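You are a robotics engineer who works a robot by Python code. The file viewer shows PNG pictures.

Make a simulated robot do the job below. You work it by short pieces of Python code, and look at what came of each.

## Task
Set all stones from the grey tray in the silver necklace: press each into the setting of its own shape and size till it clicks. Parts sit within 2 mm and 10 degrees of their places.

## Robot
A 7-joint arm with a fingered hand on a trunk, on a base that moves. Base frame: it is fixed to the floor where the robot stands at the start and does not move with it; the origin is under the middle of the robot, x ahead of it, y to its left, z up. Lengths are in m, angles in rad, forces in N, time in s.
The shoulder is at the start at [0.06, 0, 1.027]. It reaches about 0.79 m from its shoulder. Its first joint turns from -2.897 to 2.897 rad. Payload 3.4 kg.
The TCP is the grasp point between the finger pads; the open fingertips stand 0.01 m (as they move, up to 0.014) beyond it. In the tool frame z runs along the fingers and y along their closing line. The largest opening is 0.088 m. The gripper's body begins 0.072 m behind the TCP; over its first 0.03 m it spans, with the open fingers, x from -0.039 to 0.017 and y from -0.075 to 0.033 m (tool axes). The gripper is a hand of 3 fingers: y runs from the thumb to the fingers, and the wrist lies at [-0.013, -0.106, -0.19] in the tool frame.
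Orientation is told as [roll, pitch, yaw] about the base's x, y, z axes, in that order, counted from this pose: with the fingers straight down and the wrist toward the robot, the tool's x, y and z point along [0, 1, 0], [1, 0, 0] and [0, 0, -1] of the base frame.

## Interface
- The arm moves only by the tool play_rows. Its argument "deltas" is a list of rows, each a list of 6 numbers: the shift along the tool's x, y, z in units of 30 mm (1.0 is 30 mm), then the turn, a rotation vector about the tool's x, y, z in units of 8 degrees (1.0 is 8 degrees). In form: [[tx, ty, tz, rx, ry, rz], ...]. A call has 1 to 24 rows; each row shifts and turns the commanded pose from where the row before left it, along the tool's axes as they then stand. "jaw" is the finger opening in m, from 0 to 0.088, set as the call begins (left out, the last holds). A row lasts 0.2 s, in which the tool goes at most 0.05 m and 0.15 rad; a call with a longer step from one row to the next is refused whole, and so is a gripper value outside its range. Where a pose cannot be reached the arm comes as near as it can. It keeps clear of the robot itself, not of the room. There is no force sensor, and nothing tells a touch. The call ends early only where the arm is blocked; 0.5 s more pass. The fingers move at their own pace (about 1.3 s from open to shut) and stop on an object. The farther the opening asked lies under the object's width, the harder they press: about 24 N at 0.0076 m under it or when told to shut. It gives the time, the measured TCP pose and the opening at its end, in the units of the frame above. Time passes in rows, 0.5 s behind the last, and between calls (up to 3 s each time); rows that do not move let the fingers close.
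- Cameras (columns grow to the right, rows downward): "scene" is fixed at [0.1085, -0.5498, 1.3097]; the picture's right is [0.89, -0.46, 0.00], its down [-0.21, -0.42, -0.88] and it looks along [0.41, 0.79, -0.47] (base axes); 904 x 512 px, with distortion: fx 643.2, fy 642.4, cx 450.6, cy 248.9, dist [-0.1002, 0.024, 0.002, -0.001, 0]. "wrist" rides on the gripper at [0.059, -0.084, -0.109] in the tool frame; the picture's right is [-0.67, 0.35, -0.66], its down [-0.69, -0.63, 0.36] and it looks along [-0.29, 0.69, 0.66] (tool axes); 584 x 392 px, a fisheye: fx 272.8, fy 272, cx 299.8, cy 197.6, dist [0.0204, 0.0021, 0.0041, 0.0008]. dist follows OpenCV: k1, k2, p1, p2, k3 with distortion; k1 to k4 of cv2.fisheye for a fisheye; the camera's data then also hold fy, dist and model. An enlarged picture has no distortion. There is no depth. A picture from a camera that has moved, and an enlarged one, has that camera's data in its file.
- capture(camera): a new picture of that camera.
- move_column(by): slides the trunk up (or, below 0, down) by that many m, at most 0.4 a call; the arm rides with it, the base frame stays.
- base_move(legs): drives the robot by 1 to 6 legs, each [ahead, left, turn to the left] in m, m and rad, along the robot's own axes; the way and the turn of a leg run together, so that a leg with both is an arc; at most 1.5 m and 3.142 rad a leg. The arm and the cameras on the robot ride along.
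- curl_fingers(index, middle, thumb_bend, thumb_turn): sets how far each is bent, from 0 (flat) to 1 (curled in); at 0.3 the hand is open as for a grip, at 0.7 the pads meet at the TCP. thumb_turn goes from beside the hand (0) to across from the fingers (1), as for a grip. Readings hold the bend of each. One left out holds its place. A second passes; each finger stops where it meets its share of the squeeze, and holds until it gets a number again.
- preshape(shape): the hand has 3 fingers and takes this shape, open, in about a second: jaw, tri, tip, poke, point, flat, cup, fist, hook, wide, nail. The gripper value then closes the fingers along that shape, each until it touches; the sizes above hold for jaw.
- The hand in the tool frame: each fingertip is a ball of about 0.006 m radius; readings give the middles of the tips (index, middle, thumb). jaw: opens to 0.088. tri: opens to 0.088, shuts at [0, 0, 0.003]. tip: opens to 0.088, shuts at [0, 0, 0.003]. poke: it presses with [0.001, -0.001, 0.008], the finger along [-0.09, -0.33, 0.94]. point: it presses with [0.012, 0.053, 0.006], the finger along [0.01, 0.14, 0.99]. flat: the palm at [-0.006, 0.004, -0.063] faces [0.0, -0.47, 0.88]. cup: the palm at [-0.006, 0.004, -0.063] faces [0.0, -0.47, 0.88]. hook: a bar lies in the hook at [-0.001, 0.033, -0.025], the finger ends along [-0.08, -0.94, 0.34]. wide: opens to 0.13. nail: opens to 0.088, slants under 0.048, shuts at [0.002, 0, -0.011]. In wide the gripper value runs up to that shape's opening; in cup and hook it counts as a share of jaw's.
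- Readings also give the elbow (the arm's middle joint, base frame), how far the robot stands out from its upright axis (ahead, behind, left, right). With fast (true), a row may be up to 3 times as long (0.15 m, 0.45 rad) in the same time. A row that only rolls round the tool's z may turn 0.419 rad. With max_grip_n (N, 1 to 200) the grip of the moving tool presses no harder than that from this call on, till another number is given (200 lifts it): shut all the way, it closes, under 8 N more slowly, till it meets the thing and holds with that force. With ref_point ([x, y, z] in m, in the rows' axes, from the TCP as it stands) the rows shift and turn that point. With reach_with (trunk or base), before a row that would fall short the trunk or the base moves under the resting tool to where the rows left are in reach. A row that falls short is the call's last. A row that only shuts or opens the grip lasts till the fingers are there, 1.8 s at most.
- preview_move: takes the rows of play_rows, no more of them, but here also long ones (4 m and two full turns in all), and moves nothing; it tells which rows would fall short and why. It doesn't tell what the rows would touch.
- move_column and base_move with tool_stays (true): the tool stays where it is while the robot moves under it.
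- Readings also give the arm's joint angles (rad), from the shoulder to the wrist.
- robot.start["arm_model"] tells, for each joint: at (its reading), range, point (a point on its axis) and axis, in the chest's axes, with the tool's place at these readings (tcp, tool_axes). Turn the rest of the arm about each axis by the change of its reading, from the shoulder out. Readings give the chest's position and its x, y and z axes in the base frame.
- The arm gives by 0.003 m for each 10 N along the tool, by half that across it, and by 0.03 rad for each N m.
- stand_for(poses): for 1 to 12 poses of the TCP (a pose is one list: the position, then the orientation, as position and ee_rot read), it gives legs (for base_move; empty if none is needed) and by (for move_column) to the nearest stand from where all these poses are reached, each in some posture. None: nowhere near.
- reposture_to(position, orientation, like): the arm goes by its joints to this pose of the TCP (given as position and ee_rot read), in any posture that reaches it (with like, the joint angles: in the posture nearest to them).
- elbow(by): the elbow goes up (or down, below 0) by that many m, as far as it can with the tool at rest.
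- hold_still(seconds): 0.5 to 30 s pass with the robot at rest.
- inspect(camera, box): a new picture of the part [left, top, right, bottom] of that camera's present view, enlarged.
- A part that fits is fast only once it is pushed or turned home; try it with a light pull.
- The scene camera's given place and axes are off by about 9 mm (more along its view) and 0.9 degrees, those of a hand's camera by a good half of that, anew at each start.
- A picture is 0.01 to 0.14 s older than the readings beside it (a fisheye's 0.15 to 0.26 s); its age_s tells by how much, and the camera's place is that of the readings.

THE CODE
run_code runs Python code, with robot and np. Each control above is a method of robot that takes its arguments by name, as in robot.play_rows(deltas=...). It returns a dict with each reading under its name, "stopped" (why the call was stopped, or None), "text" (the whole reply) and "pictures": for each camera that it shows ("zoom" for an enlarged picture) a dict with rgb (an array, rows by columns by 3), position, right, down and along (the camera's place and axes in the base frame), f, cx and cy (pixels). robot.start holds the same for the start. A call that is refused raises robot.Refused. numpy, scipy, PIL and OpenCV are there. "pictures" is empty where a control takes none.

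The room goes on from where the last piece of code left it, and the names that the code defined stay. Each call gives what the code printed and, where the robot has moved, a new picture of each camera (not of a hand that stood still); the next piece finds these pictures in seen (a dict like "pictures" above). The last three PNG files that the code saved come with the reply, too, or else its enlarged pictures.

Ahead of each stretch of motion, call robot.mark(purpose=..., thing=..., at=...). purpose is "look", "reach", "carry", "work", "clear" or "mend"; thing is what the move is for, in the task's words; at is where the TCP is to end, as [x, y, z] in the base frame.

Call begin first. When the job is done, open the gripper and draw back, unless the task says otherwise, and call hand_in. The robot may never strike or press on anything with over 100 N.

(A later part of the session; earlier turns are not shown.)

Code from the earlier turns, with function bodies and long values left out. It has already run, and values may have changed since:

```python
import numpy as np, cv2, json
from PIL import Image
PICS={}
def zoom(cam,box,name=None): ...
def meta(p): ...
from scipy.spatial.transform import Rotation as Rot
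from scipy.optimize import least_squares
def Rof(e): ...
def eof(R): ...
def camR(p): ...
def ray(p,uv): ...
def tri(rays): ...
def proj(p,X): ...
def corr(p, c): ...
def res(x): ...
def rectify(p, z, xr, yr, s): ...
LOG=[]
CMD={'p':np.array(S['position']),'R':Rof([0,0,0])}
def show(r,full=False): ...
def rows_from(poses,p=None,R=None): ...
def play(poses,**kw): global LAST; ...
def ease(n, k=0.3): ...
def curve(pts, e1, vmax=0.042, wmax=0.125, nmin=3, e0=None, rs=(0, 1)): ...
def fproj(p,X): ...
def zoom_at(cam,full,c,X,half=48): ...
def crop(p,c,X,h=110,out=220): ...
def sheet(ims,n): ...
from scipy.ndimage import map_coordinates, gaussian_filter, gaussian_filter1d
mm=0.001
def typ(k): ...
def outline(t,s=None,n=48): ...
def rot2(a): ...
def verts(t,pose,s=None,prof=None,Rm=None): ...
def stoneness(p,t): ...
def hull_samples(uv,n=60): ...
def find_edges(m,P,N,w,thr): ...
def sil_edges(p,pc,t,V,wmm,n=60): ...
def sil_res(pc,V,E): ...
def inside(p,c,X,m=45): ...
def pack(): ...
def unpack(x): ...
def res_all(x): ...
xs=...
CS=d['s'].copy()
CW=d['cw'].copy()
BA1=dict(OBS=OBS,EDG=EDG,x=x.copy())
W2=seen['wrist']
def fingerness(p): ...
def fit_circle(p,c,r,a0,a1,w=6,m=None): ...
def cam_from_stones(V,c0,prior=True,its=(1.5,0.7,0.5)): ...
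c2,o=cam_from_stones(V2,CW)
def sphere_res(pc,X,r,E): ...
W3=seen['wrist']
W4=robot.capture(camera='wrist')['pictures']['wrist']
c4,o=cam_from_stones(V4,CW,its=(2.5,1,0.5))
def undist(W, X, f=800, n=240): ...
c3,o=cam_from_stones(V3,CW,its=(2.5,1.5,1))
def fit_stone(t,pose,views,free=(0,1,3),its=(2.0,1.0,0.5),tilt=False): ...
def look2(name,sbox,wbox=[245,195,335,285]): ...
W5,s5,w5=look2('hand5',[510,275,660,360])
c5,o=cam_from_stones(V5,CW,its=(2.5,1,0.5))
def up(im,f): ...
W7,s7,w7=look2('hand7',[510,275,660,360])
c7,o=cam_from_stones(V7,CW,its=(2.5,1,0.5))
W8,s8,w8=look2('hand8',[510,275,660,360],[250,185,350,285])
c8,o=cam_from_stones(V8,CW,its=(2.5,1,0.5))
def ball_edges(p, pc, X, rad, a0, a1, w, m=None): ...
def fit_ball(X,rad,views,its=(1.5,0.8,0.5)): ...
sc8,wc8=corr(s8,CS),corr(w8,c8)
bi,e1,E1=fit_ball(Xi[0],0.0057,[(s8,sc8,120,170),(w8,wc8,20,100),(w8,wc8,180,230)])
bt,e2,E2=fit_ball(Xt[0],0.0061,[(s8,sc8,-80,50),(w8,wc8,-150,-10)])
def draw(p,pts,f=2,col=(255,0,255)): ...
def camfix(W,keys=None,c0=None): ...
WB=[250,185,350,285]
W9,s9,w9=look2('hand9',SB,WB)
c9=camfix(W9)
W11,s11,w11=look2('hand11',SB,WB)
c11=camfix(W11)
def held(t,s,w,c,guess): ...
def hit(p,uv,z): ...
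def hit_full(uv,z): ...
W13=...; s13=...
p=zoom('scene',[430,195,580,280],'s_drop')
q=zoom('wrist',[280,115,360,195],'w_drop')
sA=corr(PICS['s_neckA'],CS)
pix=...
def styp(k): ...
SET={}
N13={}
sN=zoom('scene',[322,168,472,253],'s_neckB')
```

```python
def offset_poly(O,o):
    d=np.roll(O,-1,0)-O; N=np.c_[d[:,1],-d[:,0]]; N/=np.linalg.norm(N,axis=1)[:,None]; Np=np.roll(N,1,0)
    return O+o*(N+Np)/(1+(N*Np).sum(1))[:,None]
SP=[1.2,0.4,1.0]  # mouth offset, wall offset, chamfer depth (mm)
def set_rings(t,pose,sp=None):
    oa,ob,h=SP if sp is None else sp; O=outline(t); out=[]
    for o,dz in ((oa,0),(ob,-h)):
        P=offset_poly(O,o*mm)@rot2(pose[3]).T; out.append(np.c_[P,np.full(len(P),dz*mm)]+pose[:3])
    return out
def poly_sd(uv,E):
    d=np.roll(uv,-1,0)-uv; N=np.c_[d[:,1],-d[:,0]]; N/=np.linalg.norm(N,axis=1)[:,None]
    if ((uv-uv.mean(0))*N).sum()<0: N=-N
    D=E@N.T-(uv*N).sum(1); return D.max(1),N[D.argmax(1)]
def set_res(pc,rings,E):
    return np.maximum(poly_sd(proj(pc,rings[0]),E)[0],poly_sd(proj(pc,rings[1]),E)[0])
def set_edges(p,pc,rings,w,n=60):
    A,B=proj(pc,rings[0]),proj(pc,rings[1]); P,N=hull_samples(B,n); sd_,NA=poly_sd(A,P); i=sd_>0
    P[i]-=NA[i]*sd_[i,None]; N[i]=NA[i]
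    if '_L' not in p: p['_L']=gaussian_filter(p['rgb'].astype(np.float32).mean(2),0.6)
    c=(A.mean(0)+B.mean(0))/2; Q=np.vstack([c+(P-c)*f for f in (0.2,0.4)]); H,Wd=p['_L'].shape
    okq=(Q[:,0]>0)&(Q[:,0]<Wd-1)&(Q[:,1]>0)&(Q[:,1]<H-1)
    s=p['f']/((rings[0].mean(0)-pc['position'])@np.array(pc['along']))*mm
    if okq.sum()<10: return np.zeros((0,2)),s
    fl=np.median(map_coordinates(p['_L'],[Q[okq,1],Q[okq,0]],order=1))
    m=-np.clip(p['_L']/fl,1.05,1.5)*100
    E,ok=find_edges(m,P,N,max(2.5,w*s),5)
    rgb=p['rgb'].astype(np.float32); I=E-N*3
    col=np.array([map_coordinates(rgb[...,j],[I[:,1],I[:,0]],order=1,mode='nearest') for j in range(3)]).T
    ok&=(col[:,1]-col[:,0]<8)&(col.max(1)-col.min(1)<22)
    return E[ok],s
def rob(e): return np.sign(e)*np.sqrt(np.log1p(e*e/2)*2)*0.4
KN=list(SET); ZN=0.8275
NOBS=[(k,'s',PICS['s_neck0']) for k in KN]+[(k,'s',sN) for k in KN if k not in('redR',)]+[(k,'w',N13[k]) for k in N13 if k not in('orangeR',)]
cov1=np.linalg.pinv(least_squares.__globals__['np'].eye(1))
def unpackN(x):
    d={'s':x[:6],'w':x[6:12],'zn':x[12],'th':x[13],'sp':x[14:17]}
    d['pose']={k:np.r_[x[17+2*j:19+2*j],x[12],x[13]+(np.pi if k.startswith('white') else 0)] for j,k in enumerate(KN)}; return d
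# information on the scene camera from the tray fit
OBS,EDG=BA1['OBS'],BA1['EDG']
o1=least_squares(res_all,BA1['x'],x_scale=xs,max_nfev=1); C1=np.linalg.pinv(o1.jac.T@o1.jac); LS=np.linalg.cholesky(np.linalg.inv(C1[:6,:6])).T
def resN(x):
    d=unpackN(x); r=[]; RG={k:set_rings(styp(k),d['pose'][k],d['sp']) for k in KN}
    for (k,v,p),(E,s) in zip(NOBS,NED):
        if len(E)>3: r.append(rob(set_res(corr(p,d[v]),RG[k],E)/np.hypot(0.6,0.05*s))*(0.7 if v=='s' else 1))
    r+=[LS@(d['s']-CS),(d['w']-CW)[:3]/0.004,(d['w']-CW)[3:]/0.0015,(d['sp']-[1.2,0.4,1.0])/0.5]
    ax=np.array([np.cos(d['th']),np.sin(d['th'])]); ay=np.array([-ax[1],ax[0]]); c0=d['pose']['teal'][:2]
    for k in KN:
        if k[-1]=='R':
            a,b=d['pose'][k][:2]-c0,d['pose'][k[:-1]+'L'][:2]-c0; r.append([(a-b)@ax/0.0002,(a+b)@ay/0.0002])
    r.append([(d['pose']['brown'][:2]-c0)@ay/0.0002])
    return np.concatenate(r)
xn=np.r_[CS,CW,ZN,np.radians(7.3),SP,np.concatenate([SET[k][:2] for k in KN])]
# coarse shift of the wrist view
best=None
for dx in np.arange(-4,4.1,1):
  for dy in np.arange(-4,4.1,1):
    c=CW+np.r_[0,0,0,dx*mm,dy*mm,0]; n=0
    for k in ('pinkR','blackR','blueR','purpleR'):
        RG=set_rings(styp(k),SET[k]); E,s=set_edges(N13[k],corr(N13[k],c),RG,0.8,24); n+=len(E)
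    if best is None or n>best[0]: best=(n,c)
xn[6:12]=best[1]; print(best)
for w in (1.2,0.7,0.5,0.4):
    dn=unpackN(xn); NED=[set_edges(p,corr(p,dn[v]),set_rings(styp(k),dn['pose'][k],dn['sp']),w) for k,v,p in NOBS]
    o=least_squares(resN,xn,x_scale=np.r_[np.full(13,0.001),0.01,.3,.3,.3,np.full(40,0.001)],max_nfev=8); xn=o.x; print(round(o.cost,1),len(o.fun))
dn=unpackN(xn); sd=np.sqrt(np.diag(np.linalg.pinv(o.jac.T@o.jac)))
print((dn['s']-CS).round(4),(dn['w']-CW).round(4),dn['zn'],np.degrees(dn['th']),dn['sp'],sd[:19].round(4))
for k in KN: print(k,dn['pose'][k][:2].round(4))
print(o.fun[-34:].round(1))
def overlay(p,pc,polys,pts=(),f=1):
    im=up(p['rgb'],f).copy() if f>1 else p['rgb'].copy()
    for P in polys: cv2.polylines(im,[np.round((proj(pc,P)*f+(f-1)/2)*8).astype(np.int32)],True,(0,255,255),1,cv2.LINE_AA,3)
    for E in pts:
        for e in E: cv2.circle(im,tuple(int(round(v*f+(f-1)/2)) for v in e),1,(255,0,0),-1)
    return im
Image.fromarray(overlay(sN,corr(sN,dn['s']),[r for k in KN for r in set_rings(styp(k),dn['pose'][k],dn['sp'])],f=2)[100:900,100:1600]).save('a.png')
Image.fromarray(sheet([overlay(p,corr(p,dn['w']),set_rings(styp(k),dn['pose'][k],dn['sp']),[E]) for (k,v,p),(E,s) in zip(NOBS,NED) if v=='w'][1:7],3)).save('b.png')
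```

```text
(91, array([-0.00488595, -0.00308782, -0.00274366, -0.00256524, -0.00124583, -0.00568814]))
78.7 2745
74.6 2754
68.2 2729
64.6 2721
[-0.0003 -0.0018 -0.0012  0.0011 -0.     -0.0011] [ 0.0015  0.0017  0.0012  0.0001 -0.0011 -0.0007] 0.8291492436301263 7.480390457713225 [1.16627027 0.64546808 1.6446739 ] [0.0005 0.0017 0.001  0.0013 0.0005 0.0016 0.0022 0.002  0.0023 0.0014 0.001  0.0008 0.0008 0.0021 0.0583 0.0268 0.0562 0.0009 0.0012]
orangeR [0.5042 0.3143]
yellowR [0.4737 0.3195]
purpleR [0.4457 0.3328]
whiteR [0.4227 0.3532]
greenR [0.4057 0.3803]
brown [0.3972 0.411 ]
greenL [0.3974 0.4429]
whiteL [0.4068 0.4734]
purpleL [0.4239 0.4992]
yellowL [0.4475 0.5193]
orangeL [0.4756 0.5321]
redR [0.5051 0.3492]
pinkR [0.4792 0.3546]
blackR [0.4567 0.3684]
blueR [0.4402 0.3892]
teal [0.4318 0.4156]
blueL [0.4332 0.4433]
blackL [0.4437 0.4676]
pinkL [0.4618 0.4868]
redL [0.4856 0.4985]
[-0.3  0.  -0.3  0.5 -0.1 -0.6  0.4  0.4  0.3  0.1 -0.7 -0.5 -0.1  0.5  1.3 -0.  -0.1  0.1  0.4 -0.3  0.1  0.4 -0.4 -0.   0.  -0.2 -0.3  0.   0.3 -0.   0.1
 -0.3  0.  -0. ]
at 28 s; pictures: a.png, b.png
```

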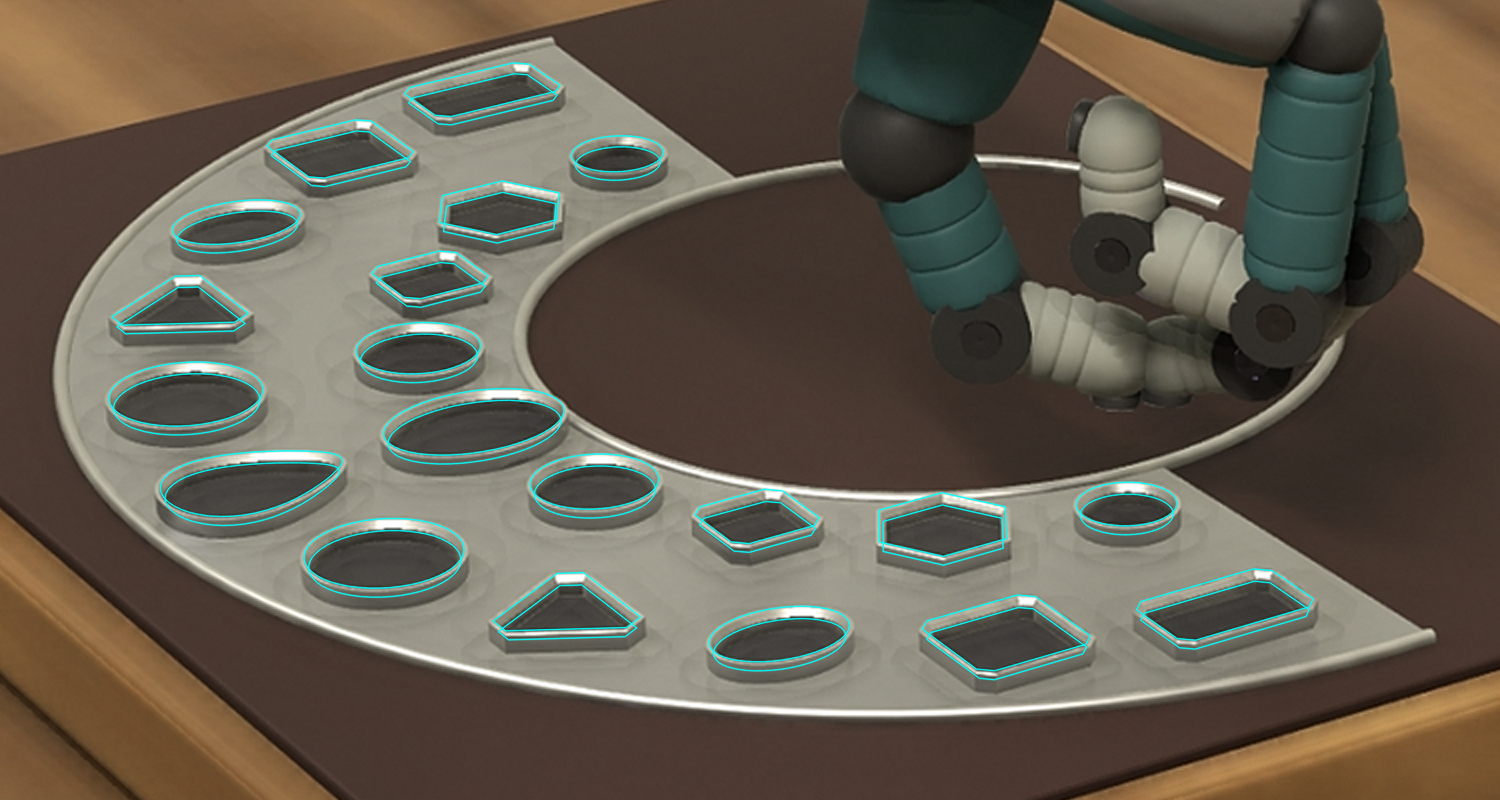

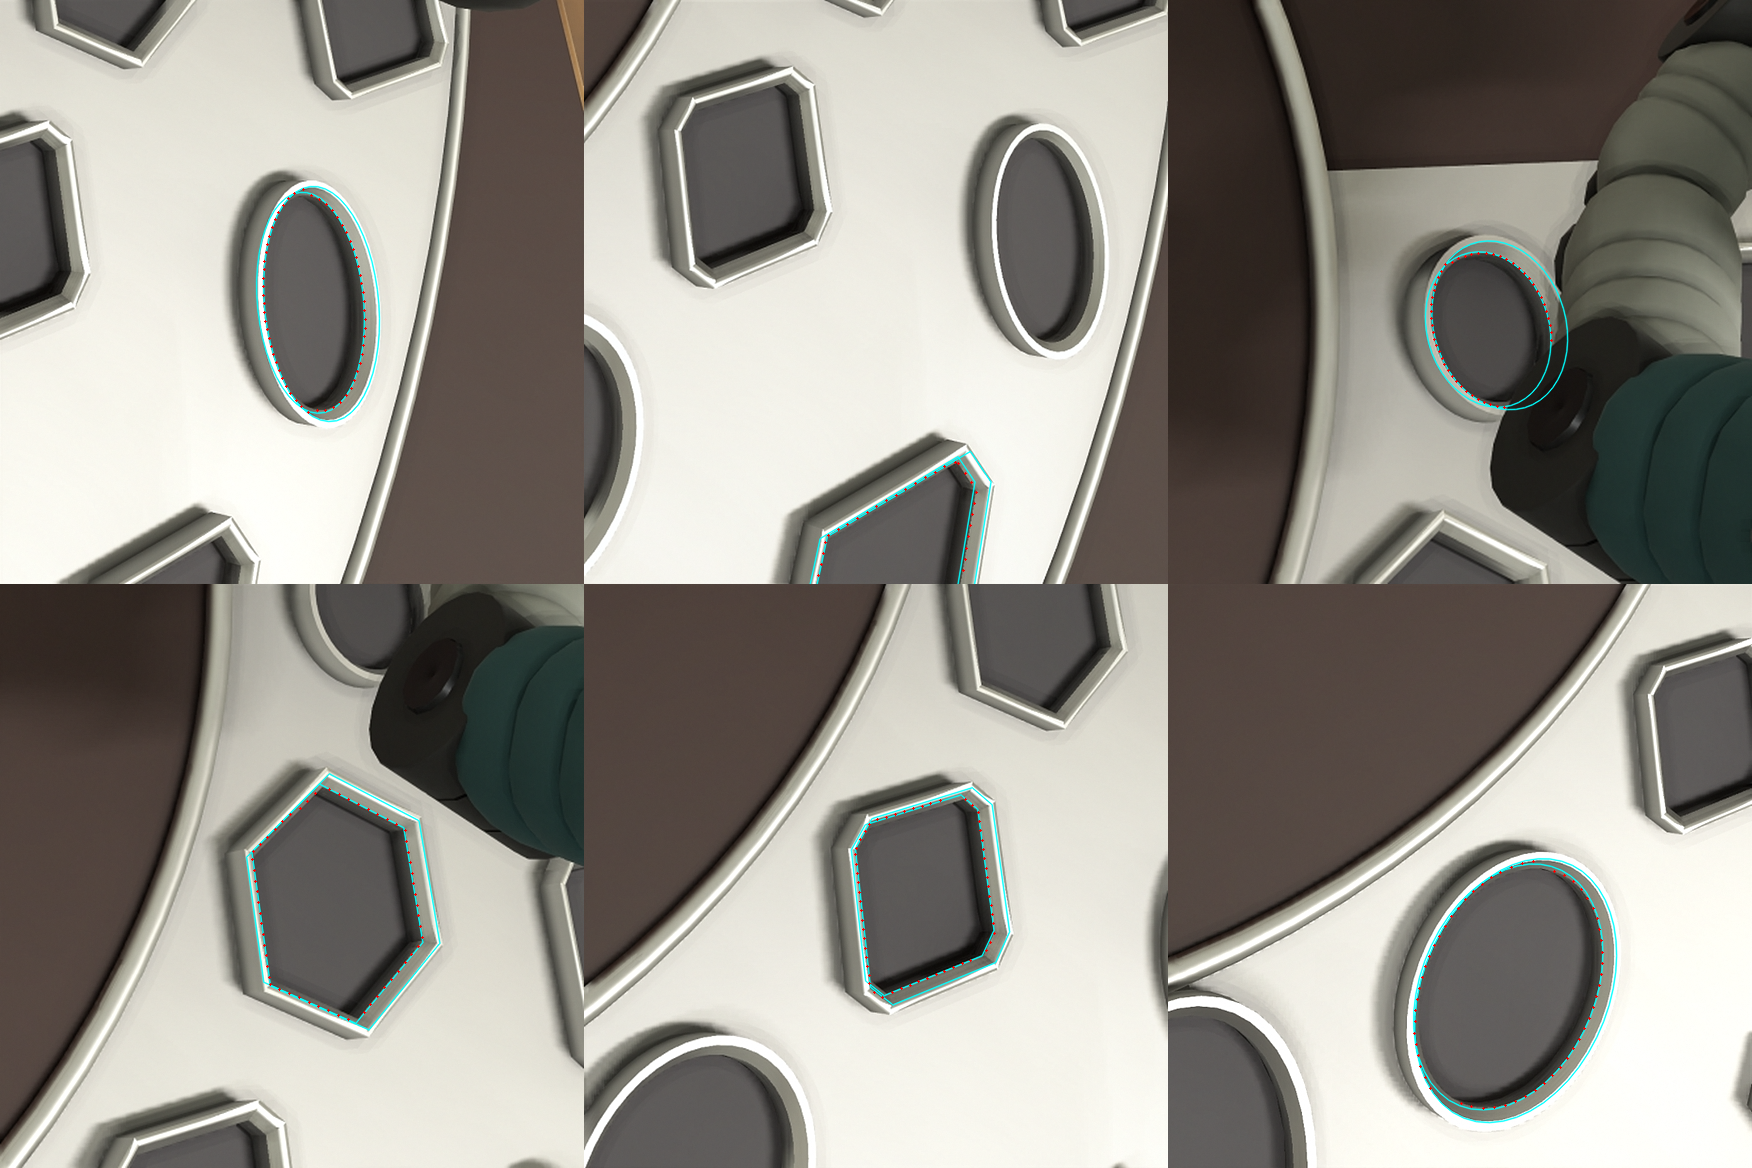

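```python
def top_edges(p,pc,ring,w):
    P,N=hull_samples(proj(pc,ring),50); s=p['f']/((ring.mean(0)-pc['position'])@np.array(pc['along']))*mm
    E,ok=find_edges(-np.clip(p['_L'],160,235),P,N,w*s,8); return E[ok],s
def resN2(x):
    d=unpackN(x); r=[resN(x)]
    for k,(E,s) in TE.items(): r.append(rob(poly_sd(proj(corr(N13[k],d['w']),set_rings(styp(k),d['pose'][k],d['sp'])[0]),E)[0]/np.hypot(0.6,0.05*s))*1.5)
    return np.concatenate(r)
for w in (0.7,0.5,0.4):
    dn=unpackN(xn); NED=[set_edges(p,corr(p,dn[v]),set_rings(styp(k),dn['pose'][k],dn['sp']),w) for k,v,p in NOBS]
    TE={k:top_edges(N13[k],corr(N13[k],dn['w']),set_rings(styp(k),dn['pose'][k],dn['sp'])[0],w) for k in ('blueR','purpleR','blueL')}
    o=least_squares(resN2,xn,x_scale=np.r_[np.full(13,0.001),0.01,.3,.3,.3,np.full(40,0.001)],max_nfev=8); xn=o.x; print(round(o.cost,1),len(o.fun))
dn=unpackN(xn); print((dn['s']-CS).round(4),(dn['w']-CW).round(4),dn['zn'],np.degrees(dn['th']),dn['sp'])
CSN=dn['s'].copy(); c13=dn['w'].copy(); ZN=dn['zn']; SP=list(dn['sp']); SET={k:dn['pose'][k].copy() for k in KN}
print(SET['redR'], 'cam',corr(W13,c13)['position'].round(4),'cam-CMD tool axes',((corr(W13,c13)['position']-CMD['p'])@CMD['R']*1000).round(1))
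# true tool rotation against the commanded one, over all looks so far
for nm,W,c,i in (('2',W2,c2,1),('3',W3,c3,3),('4',W4,c4,4),('5',W5,c5,5),('7',W7,c7,7),('8',W8,c8,9),('9',W9,c9,10),('11',W11,c11,12),('13',W13,c13,13)):
    q=corr(W,c); p_,R_,_=LOG[i]
    if nm=='2': Mr=R_.T@camR(q)
    print(nm,((q['position']-p_)@R_*1000).round(1),(Rot.from_matrix(camR(q)@Mr.T@R_.T).as_rotvec()*1000).round(1))
sD=PICS['s_drop']; wD=PICS['w_drop']
def red_side(x):
    V=verts('red',np.zeros(4))-[0,0,0.0034]
    return V@(Rot.from_euler('z',x[3])*Rot.from_euler('y',np.pi/2)).as_matrix().T+x[:3]
xr=np.r_[hit(corr(sD,CSN),(300+513/5,160+412/5),0.806),np.radians(-120)]
for w in (1.5,0.8,0.5):
    Es,s=sil_edges(sD,corr(sD,CSN),'red',red_side(xr),w); Ew,s2=sil_edges(wD,corr(wD,c13),'red',red_side(xr),w*1.5)
    o=least_squares(lambda x:np.r_[rob(sil_res(corr(sD,CSN),red_side(x),Es)),rob(sil_res(corr(wD,c13),red_side(x),Ew)),(x[2]-0.806)/0.002],xr,x_scale=[.001,.001,.001,.1]); xr=o.x
print(xr,np.degrees(xr[3]),o.cost,len(Es),len(Ew))
print('board corner',hit(corr(s13,CSN),(806,325),0.818),hit(corr(s13,CSN),(804,378),0.801),hit(corr(s13,CSN),(340,513),0.801))
Image.fromarray(np.hstack([draw(sD,[Es],4)[700:1284,1300:1900],draw(wD,[Ew],1)])).save('a.png')
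```

```text
84.1 2880
77.9 2865
73.1 2859
[-0.0004 -0.0017 -0.0012  0.001  -0.0001 -0.0009] [ 0.0008  0.0032 -0.0003  0.0002 -0.001  -0.0004] 0.8292408573216198 7.4773208805845535 [1.0657938  0.67272206 1.59179437]
[0.50499228 0.34887793 0.82924086 0.13050387] cam [0.4691 0.4455 0.9524] cam-CMD tool axes [  58.4  -86.4 -113.2]
2 [  60.9  -86.4 -112. ] [ 0.  0. -0.]
3 [  60.6  -87.7 -111.8] [ 0.6 -0.8 -0.3]
4 [  60.3  -87.4 -110.4] [-0.4  0.1  0. ]
5 [  60.8  -87.  -112.6] [ 0.6 -0.1  0.2]
7 [  59.9  -85.3 -111.3] [3.3 3.8 0.4]
8 [  60.1  -86.7 -111.7] [5.  3.5 2.3]
9 [  60.3  -87.3 -113.9] [4.7 3.3 2. ]
11 [  59.6  -86.7 -108.6] [5.6 2.9 1.4]
13 [  58.4  -86.4 -113.2] [5.  1.7 4.9]
[ 0.60743802  0.27642827  0.80635112 -2.15334288] -123.37745888306061 4.869963308502256 51 27
board corner [0.60478941 0.3000022  0.818     ] [0.60488932 0.30026068 0.801     ] [0.45441257 0.28542471 0.801     ]
at 28 s; pictures: a.png
```

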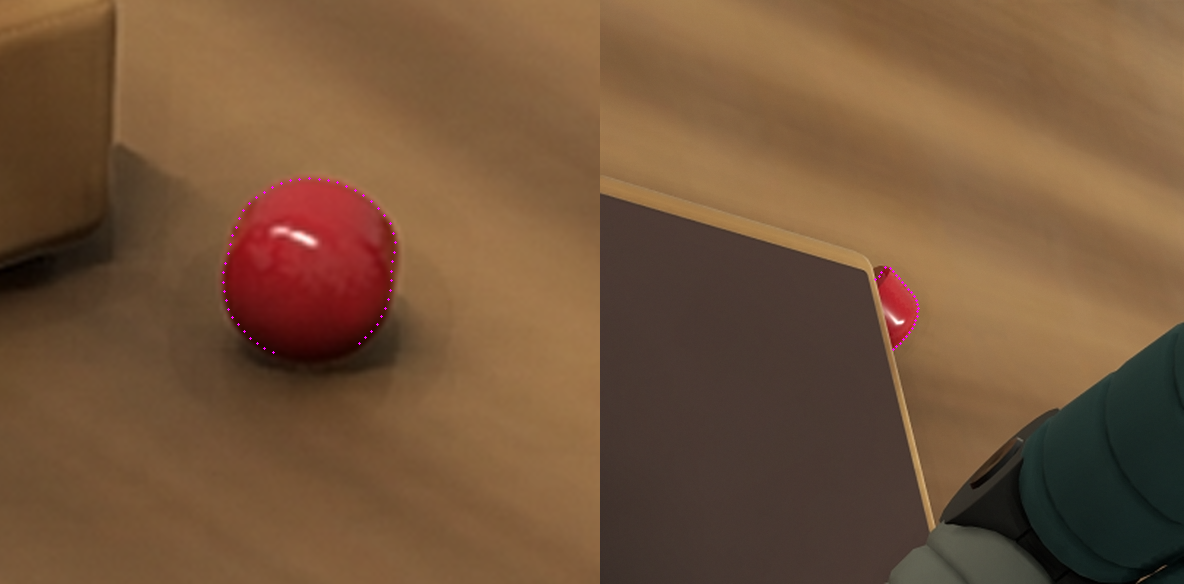

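```python
TH=np.array([0.0025,-0.0155,-0.0106]); IX=np.array([0.002,0.0185,-0.0098])   # balls from the commanded TCP, nail shape at 0.022
ZTAB=0.8004
yaw=np.radians(20); Rn=Rof([0,0,yaw]); nface=np.array([np.cos(xr[3]),np.sin(xr[3]),0])
ball=np.r_[xr[:2],ZTAB+0.0100]+nface*(0.0035+0.0061+0.004)
tgt=ball-Rn@TH-[0,0,0.0008]
p0=CMD['p'].copy()
ps=curve([p0+[0.03,-0.025,0.012],tgt+[0,0,0.06],tgt+[0,0,0.035],tgt],[0,0,yaw],vmax=0.02,rs=(0,0.75),wmax=0.14)
pv=robot.preview_move(deltas=rows_from(ps)); print(len(ps),pv['text']); print(np.array([np.r_[q,np.degrees(eof(Q)[2])] for q,Q in ps]).round(3))
```

```text
14 every row is in reach
fingertips at the last pose, as now bent (base frame): [[0.618, 0.27, 0.81], [0.617, 0.26, 0.848], [0.61, 0.267, 0.811]]
[[  0.508   0.347   0.84  -34.11 ]
 [  0.512   0.343   0.841 -31.44 ]
 [  0.52    0.337   0.844 -26.99 ]
 [  0.532   0.329   0.846 -20.761]
 [  0.545   0.318   0.848 -13.285]
 [  0.559   0.308   0.849  -5.809]
 [  0.573   0.298   0.848   1.667]
 [  0.587   0.288   0.846   9.142]
 [  0.6     0.279   0.841  16.618]
 [  0.61    0.271   0.831  20.   ]
 [  0.615   0.269   0.817  20.   ]
 [  0.615   0.268   0.807  20.   ]
 [  0.615   0.268   0.801  20.   ]
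 [  0.615   0.268   0.799  20.   ]]
at 28 s; pictures: scene, wrist
```

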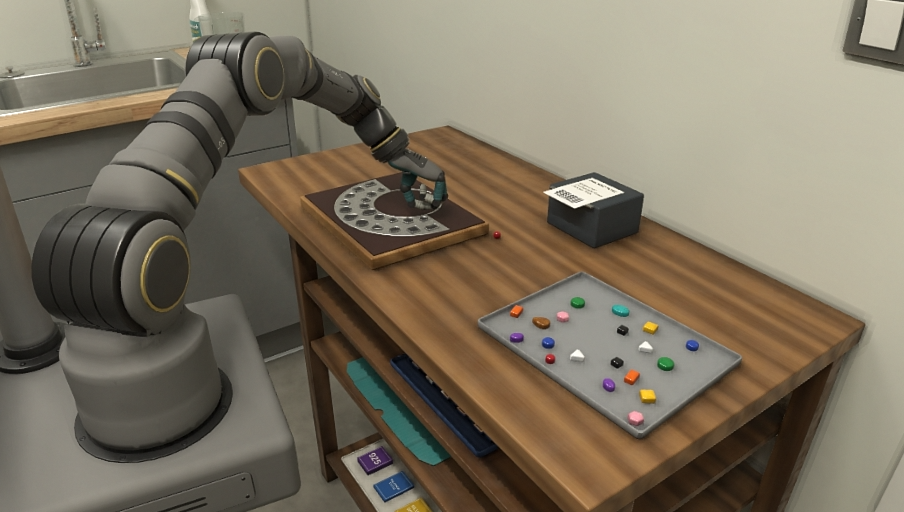

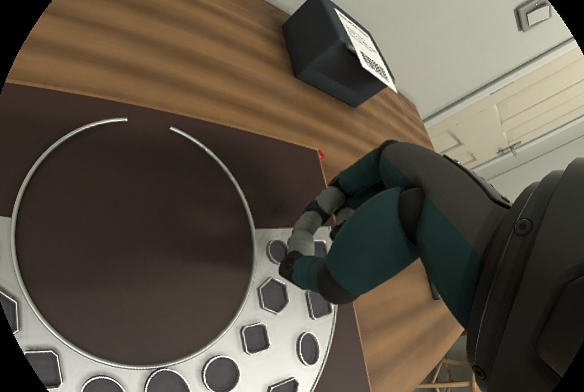

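```python
robot.mark(purpose='mend',thing='fallen red stone',at=tgt.tolist())
r=play(ps,jaw=0.022)
SBD=[425,180,575,265]
W14,s14,w14=look2('hand14',SBD,WB)
sc,wc=corr(s14,CSN),corr(w14,CW)
print('thumb expected',proj(sc,ball+[0,0,0]),proj(wc,ball),'stone',proj(wc,xr[:3]))
Image.fromarray(up(s14['rgb'][200:420,250:650],3)).save('a.png'); Image.fromarray(w14['rgb']).save('b.png')
```

```text
t 30.7 pos [0.6168, 0.2677, 0.7988] rot [-0.005, 0.0, 0.349] gap 0.0229 stopped None
   tips [[0.0018, 0.0169, -0.0108], [-0.0066, -0.0027, -0.0405], [0.0016, -0.018, -0.0122]] bend [0.71, 0.93, 0.5, 1.0]
   meas-cmd mm [ 1.4 -0.3 -0.2] rot [-0.005   0.     -0.0001]
thumb expected [[429.31229362 343.3602516 ]] [[243.92009113 406.25603754]] stone [[200.88937371 268.14853731]]
at 31 s; pictures: scene, wrist, a.png, b.png
```

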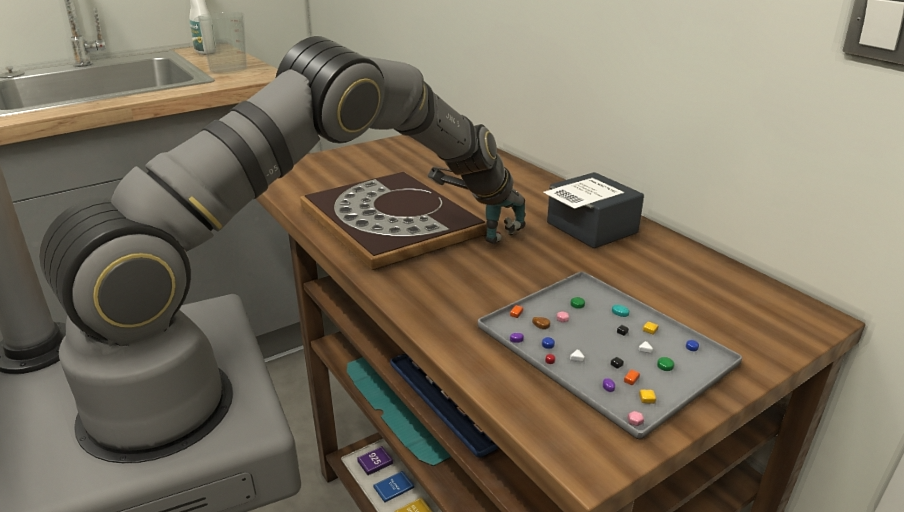

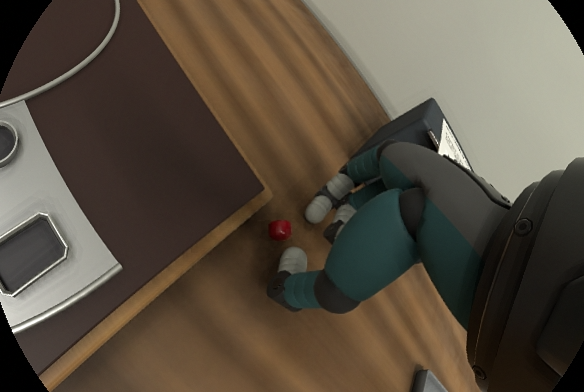

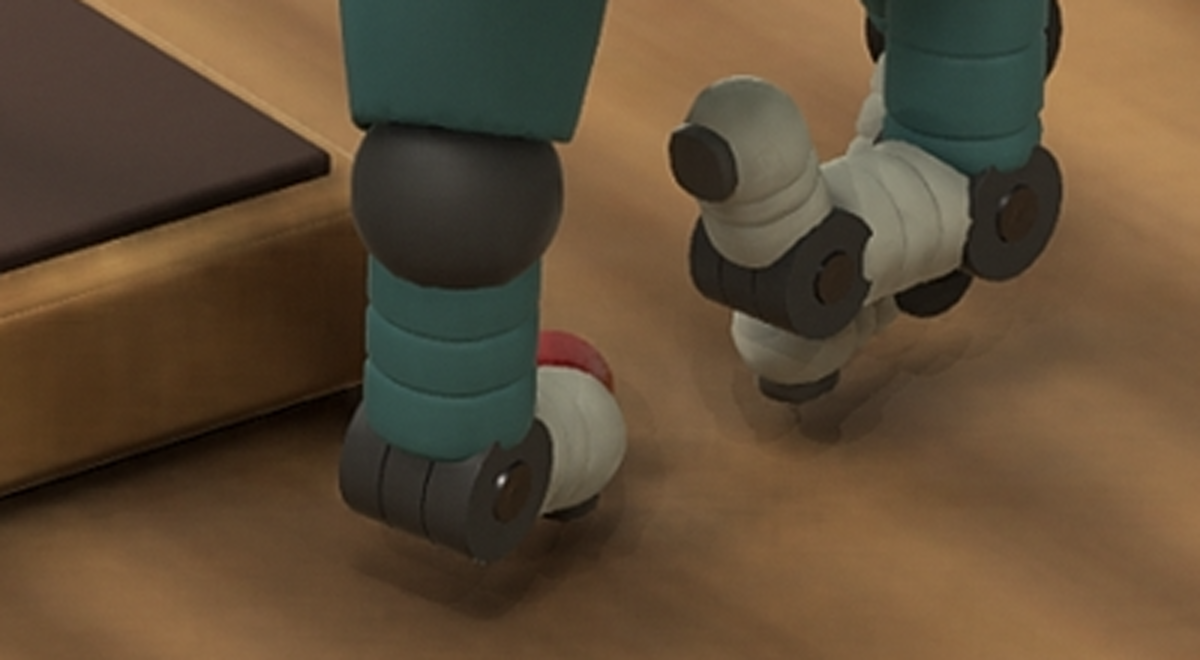

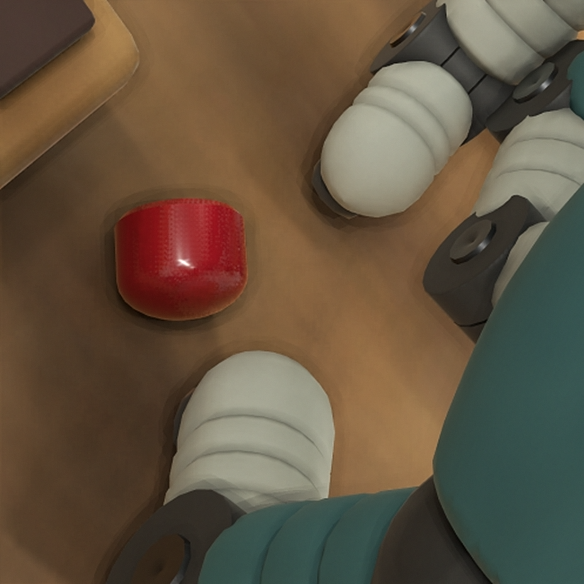

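```python
def tocam(q,X): return (X-q['position'])@camR(q)
def fromcam(q,x): return q['position']+camR(q)@x
THc=tocam(wc8,bt); IXc=tocam(wc8,bi)
def cam_fit(items,c0,its=(1.5,0.8,0.5),extra=None,sig=(0.004,0.002),verbose=True):
    # items: (kind,type,picture,geometry); kind 'stone' (vertices) or 'set' (rings)
    c=c0.copy()
    for w in its:
        ED=[sil_edges(p,corr(p,c),t,G,w) if kind=='stone' else set_edges(p,corr(p,c),G,w) for kind,t,p,G in items]
        def f(c):
            r=[(c-c0)[:3]/sig[0],(c-c0)[3:]/sig[1]]
            for (kind,t,p,G),(E,s) in zip(items,ED):
                if len(E)>5: r.append(rob((sil_res if kind=='stone' else set_res)(corr(p,c),G,E)/np.hypot(0.6,0.05*s)))
            if extra: r.append(extra(c))
            return np.concatenate(r)
        o=least_squares(f,c,x_scale=0.001); c=o.x
    if verbose: print('   fit: cost',round(o.cost,1),'pts',[len(E) for E,s in ED],'dc',((c-CW)*1000).round(1))
    return c,o,ED
it14=[('stone','red',w14,red_side(xr))]
for k in ('orangeR','redR'):
    p=zoom_at('wrist',W14,CW,SET[k][:3],half=40); it14.append(('set',styp(k),p,set_rings(styp(k),SET[k])))
c14,o,ED=cam_fit(it14,CW,its=(3,1.5,0.8,0.5))
wc=corr(w14,c14); th=fromcam(wc,THc); print('thumb',th.round(4),'planned',ball.round(4),proj(sc,th),'cam-CMD',((wc['position']-CMD['p'])@CMD['R']*1000).round(1))
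rel=th-np.r_[xr[:2],ZTAB]; print('out',rel@nface,'side',rel@np.array([-nface[1],nface[0],0]),'h',rel[2])
Image.fromarray(np.hstack([draw(i[2],[e[0]],1) for i,e in zip(it14,ED)])).save('a.png')
```

```text
fit: cost 15.9 pts [48, 50, 28] dc [-3.3  5.5  1.   1.1  0.5  0.2]
thumb [0.6004 0.2618 0.8115] planned [0.6    0.2651 0.8104] [[436.75491708 344.56696098]] cam-CMD [  57.2  -87.2 -113.1]
out 0.016104346288248833 side 0.0021663342592608487 h 0.011054420818226385
at 31 s; pictures: a.png
```

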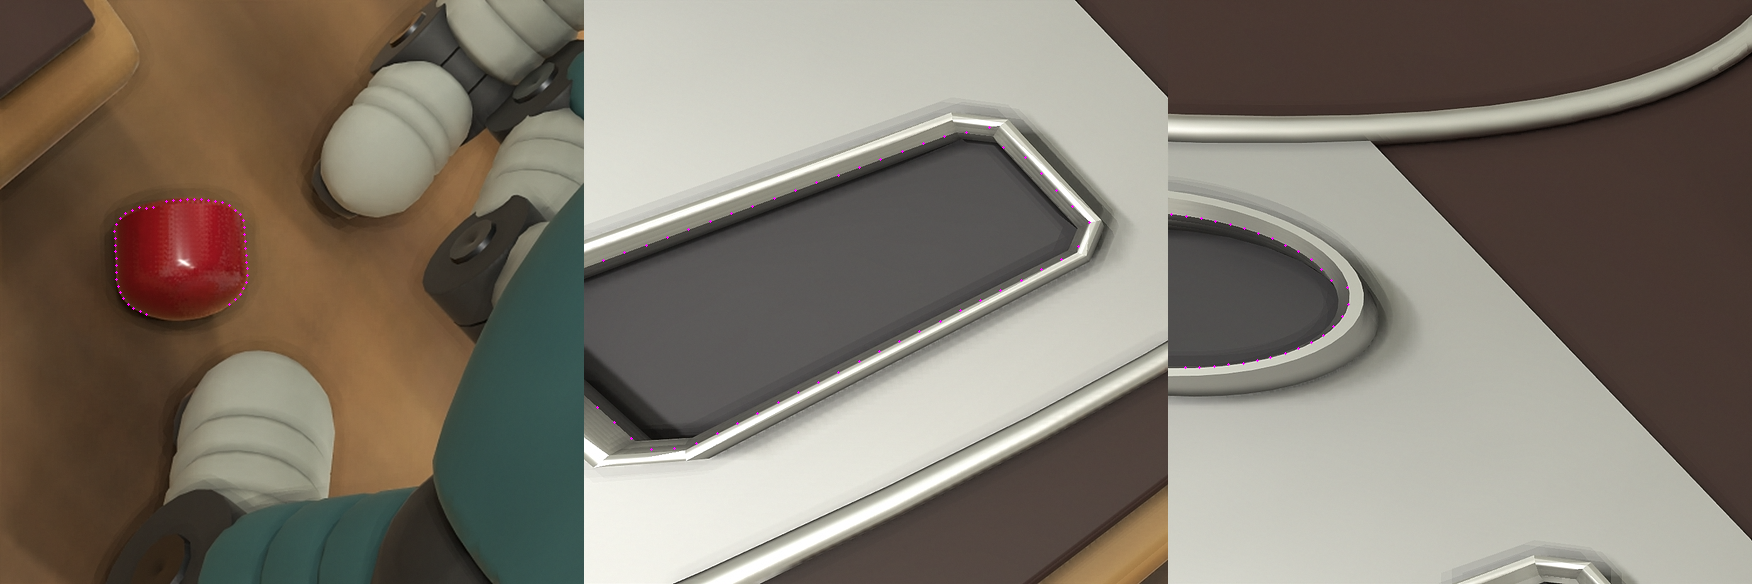

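```python
side=np.array([-nface[1],nface[0],0]); p0=CMD['p'].copy()
a=p0-side*0.0024-nface*0.004+[0,0,-0.0008]
ps=[(p0*0.5+a*0.5,CMD['R']),(a,CMD['R'])]+[(a-nface*s,CMD['R']) for s in (0.0025,0.005,0.0072,0.0088)]
robot.mark(purpose='mend',thing='fallen red stone',at=ps[-1][0].tolist())
r=play(ps)
W15,s15,w15=look2('hand15',SBD,WB)
Image.fromarray(up(s15['rgb'][200:420,250:650],3)).save('a.png'); Image.fromarray(w15['rgb']).save('b.png')
```

```text
t 32.3 pos [0.6217, 0.2778, 0.7989] rot [-0.005, 0.002, 0.349] gap 0.0229 stopped None
   tips [[0.0018, 0.0169, -0.0108], [-0.0066, -0.0027, -0.0405], [0.0016, -0.018, -0.0122]] bend [0.71, 0.93, 0.5, 1.0]
   meas-cmd mm [ 1.3 -2.2  0.7] rot [-0.005   0.002  -0.0001]
at 32 s; pictures: scene, wrist, a.png, b.png
```

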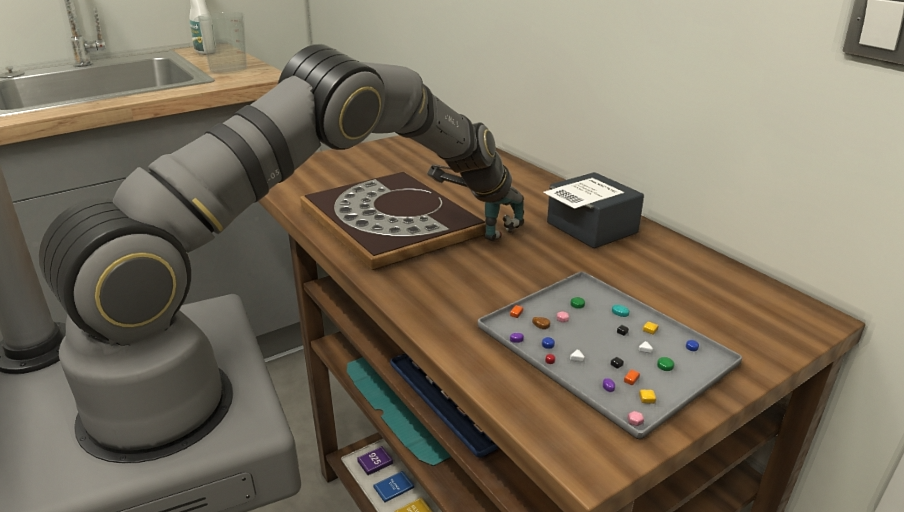

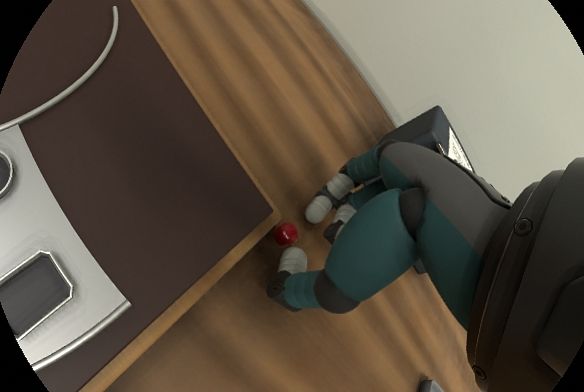

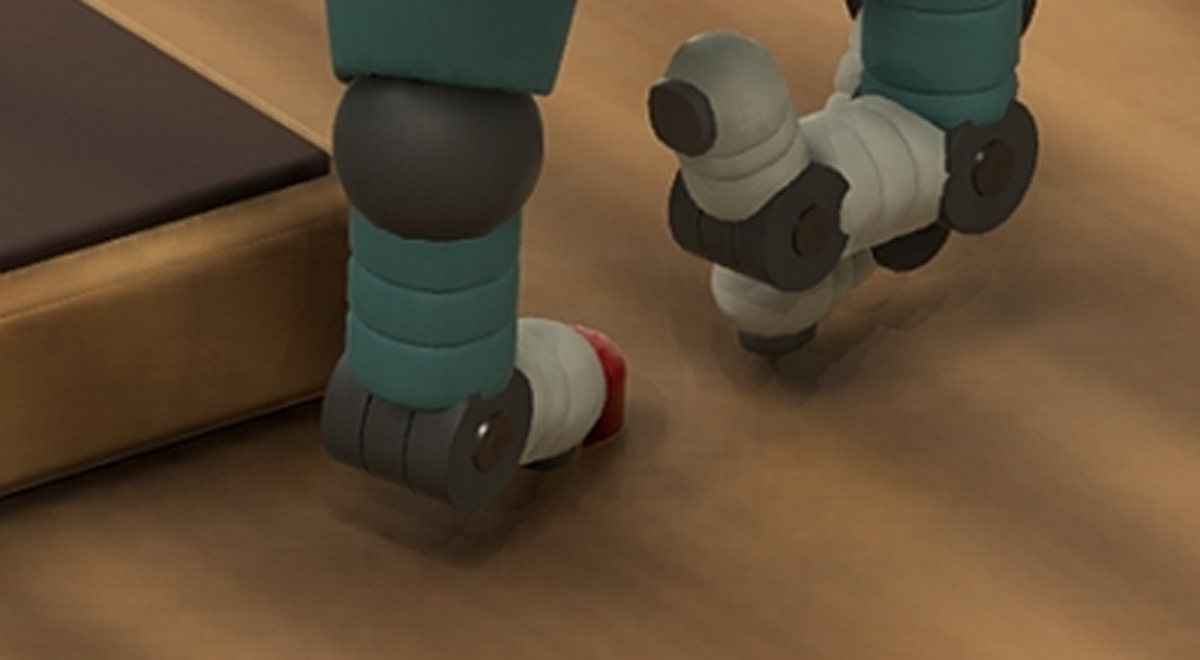

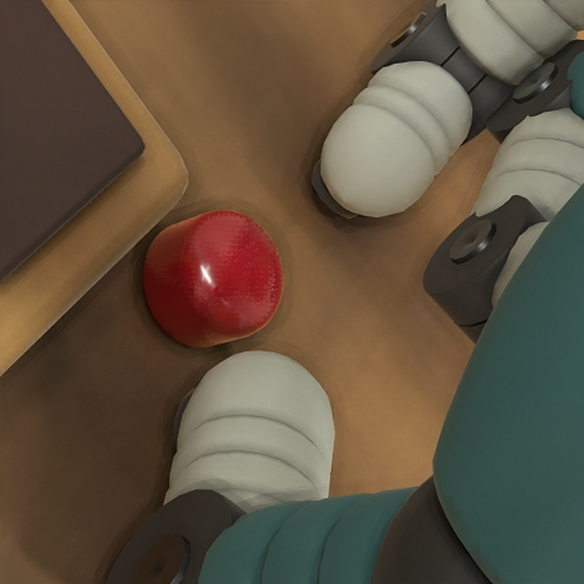

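```python
MR=LOG[9][1].T@camR(wc8); MT=(wc8['position']-LOG[9][0])@LOG[9][1]
def hand(q):
    R=camR(q)@MR.T; return q['position']-R@MT,R
it=[]
for k in ('orangeR',):
    p=zoom_at('wrist',W15,CW,SET[k][:3],half=40); it.append(('set',styp(k),p,set_rings(styp(k),SET[k])))
c15,o,ED=cam_fit(it,c14,its=(3,1.5,0.8,0.5),sig=(0.001,0.002))
wc=corr(w15,c15); hp,hR=hand(wc); print('hand-CMD',((hp-CMD['p'])*1000).round(1),'before',((hand(corr(w14,c14))[0]-LOG[-2][0])*1000).round(1))
g=hit(wc,(213,278),ZTAB+0.0035)
pr,_,o,ED=fit_stone('red',np.r_[g[:2],ZTAB,0],[(w15,wc)],free=(0,1),its=(2,1,0.5)); print(pr,o.cost)
pr2,_,o,ED=fit_stone('red',pr,[(w15,wc),(s15,corr(s15,CSN))],free=(0,1,2),its=(1,0.5)); print(pr2,o.cost,[len(e[0]) for e in ED])
print('stone in hand',((pr[:3]-hp)@hR*1000).round(1))
```

```text
fit: cost 1.9 pts [57] dc [-3.2  5.5  0.9  0.8  1.5  0.5]
hand-CMD [-0.6 -5.7  0.5] before [ 0.8 -3.9  1.9]
[0.61390926 0.28328386 0.8004     0.        ] 4.259684200359949
[0.61318688 0.28342685 0.80119823 0.        ] 5.016237155642013 [59, 17]
stone in hand [10.4 -2.6 -1.7]
at 32 s; pictures: 244_zoom.png
```

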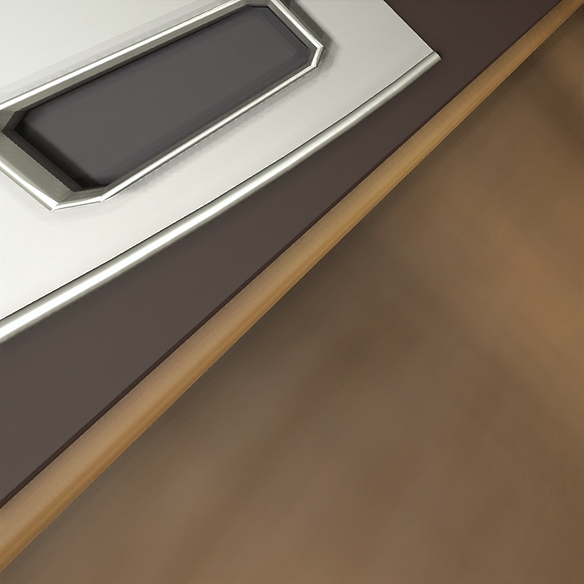

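```python
sc=corr(s15,CSN); mB=gaussian_filter(s15['rgb'][...,2].astype(float),0.7)
p_or=it[0][2]; x=np.r_[c15,pr[:3]]; x0=x.copy()
for w in (1.5,0.8,0.5):
    wc=corr(w15,x[:6]); V=verts('red',np.r_[x[6:9],0])
    Et=ball_edges(s15,sc,fromcam(wc,THc),0.0061,-100,40,w,mB); Ei=ball_edges(s15,sc,fromcam(wc,IXc),0.0057,130,190,w,mB)
    Eo,so=set_edges(p_or,corr(p_or,x[:6]),it[0][3],w); Ew,sw=sil_edges(w15,wc,'red',V,w); Es,ss=sil_edges(s15,sc,'red',V,w)
    def f(x):
        wc=corr(w15,x[:6]); V=verts('red',np.r_[x[6:9],0])
        return np.r_[rob(sphere_res(sc,fromcam(wc,THc),0.0061,Et)/0.0002),rob(sphere_res(sc,fromcam(wc,IXc),0.0057,Ei)/0.0002)*0.5,rob(set_res(corr(p_or,x[:6]),it[0][3],Eo)/1.0)*0.5,rob(sil_res(wc,V,Ew)/0.8),rob(sil_res(sc,V,Es)/0.6),(x[:3]-c14[:3])/0.002,(x[3:6]-c14[3:])/0.002,(x[8]-0.8006)/0.0006]
    o=least_squares(f,x,x_scale=0.001); x=o.x
c15=x[:6]; wc=corr(w15,c15); hp,hR=hand(wc); print(o.cost,x[6:],'hand-CMD',((hp-CMD['p'])*1000).round(1),'stone in hand',((x[6:9]-hp)@hR*1000).round(1),np.sqrt(np.diag(np.linalg.inv(o.jac.T@o.jac))).round(4))
RED=x[6:9].copy()
Image.fromarray(draw(s15,[Et,Ei,Es],4)[1000:1600,1400:2400]).save('a.png')
```

```text
9.237606214540815 [0.61323049 0.28347182 0.80095723] hand-CMD [-0.6 -5.6  0.4] stone in hand [10.7 -3.1 -2.5] [0.0019 0.0019 0.0019 0.0003 0.0002 0.0001 0.0002 0.0002 0.0003]
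at 32 s; pictures: a.png
```

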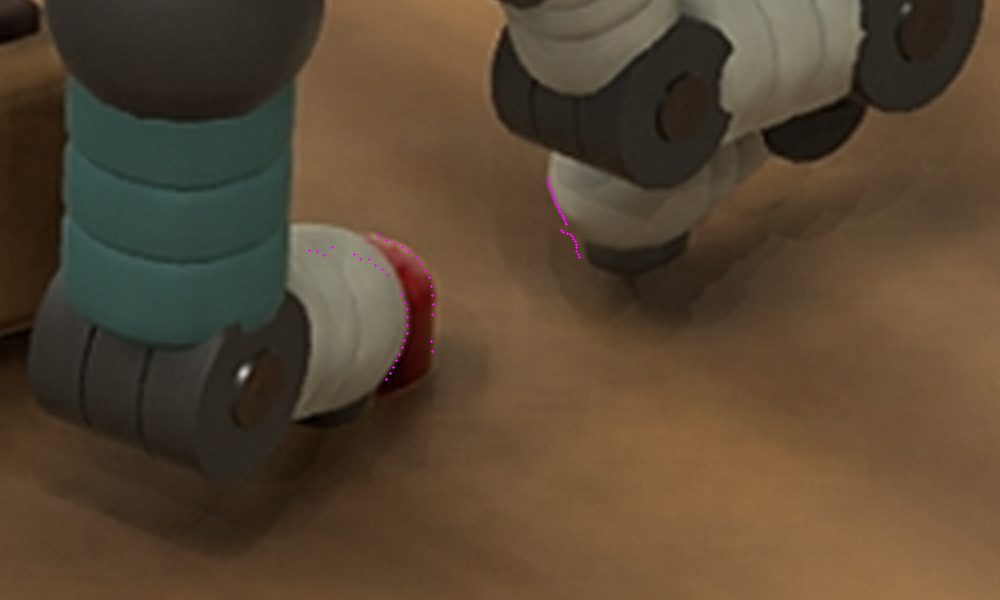

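```python
def c_for(W,pos,Rc):
    R=camR(W); return np.r_[Rot.from_matrix(R.T@Rc).as_rotvec(),R.T@(pos-W['position'])]
q14=corr(w14,c14); cg=c_for(w15,q14['position']+(LOG[-1][0]-LOG[-2][0]),camR(q14))
x=np.r_[cg,RED]
for w in (2.5,1.5,0.8,0.5):
    wc=corr(w15,x[:6]); V=verts('red',np.r_[x[6:9],0])
    Et=ball_edges(s15,sc,fromcam(wc,THc),0.0061,-100,40,w,mB); Ei=ball_edges(s15,sc,fromcam(wc,IXc),0.0057,130,190,w,mB)
    Eo,so=set_edges(p_or,corr(p_or,x[:6]),it[0][3],w); Ew,sw=sil_edges(w15,wc,'red',V,w); Es,ss=sil_edges(s15,sc,'red',V,w)
    def f(x):
        wc=corr(w15,x[:6]); V=verts('red',np.r_[x[6:9],0])
        return np.r_[rob(sphere_res(sc,fromcam(wc,THc),0.0061,Et)/0.0003),rob(sphere_res(sc,fromcam(wc,IXc),0.0057,Ei)/0.0003)*0.5,rob(set_res(corr(p_or,x[:6]),it[0][3],Eo)/1.0)*0.5,rob(sil_res(wc,V,Ew)/0.8),rob(sil_res(sc,V,Es)/0.6),(x[:3]-cg[:3])/0.004,(x[3:6]-cg[3:])/0.002,(x[8]-0.8006)/0.001]
    o=least_squares(f,x,x_scale=0.001); x=o.x
c15=x[:6]; wc=corr(w15,c15); hp,hR=hand(wc); print(o.cost,x[6:],'hand-CMD',((hp-CMD['p'])*1000).round(1),'stone in hand',((x[6:9]-hp)@hR*1000).round(1),(x[:6]-cg).round(4))
RED=x[6:9].copy()
Image.fromarray(np.hstack([draw(s15,[Et,Ei,Es],4)[1000:1584,1400:2400],overlay(p_or,corr(p_or,c15),it[0][3],[Eo])])).save('a.png')
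```

```text
7.975622556827275 [0.61358592 0.28404043 0.80220923] hand-CMD [-0.1 -5.   1.6] stone in hand [10.7 -3.2 -2.6] [ 0.003  -0.0003 -0.0045 -0.0003  0.0018 -0.0005]
at 32 s; pictures: a.png
```

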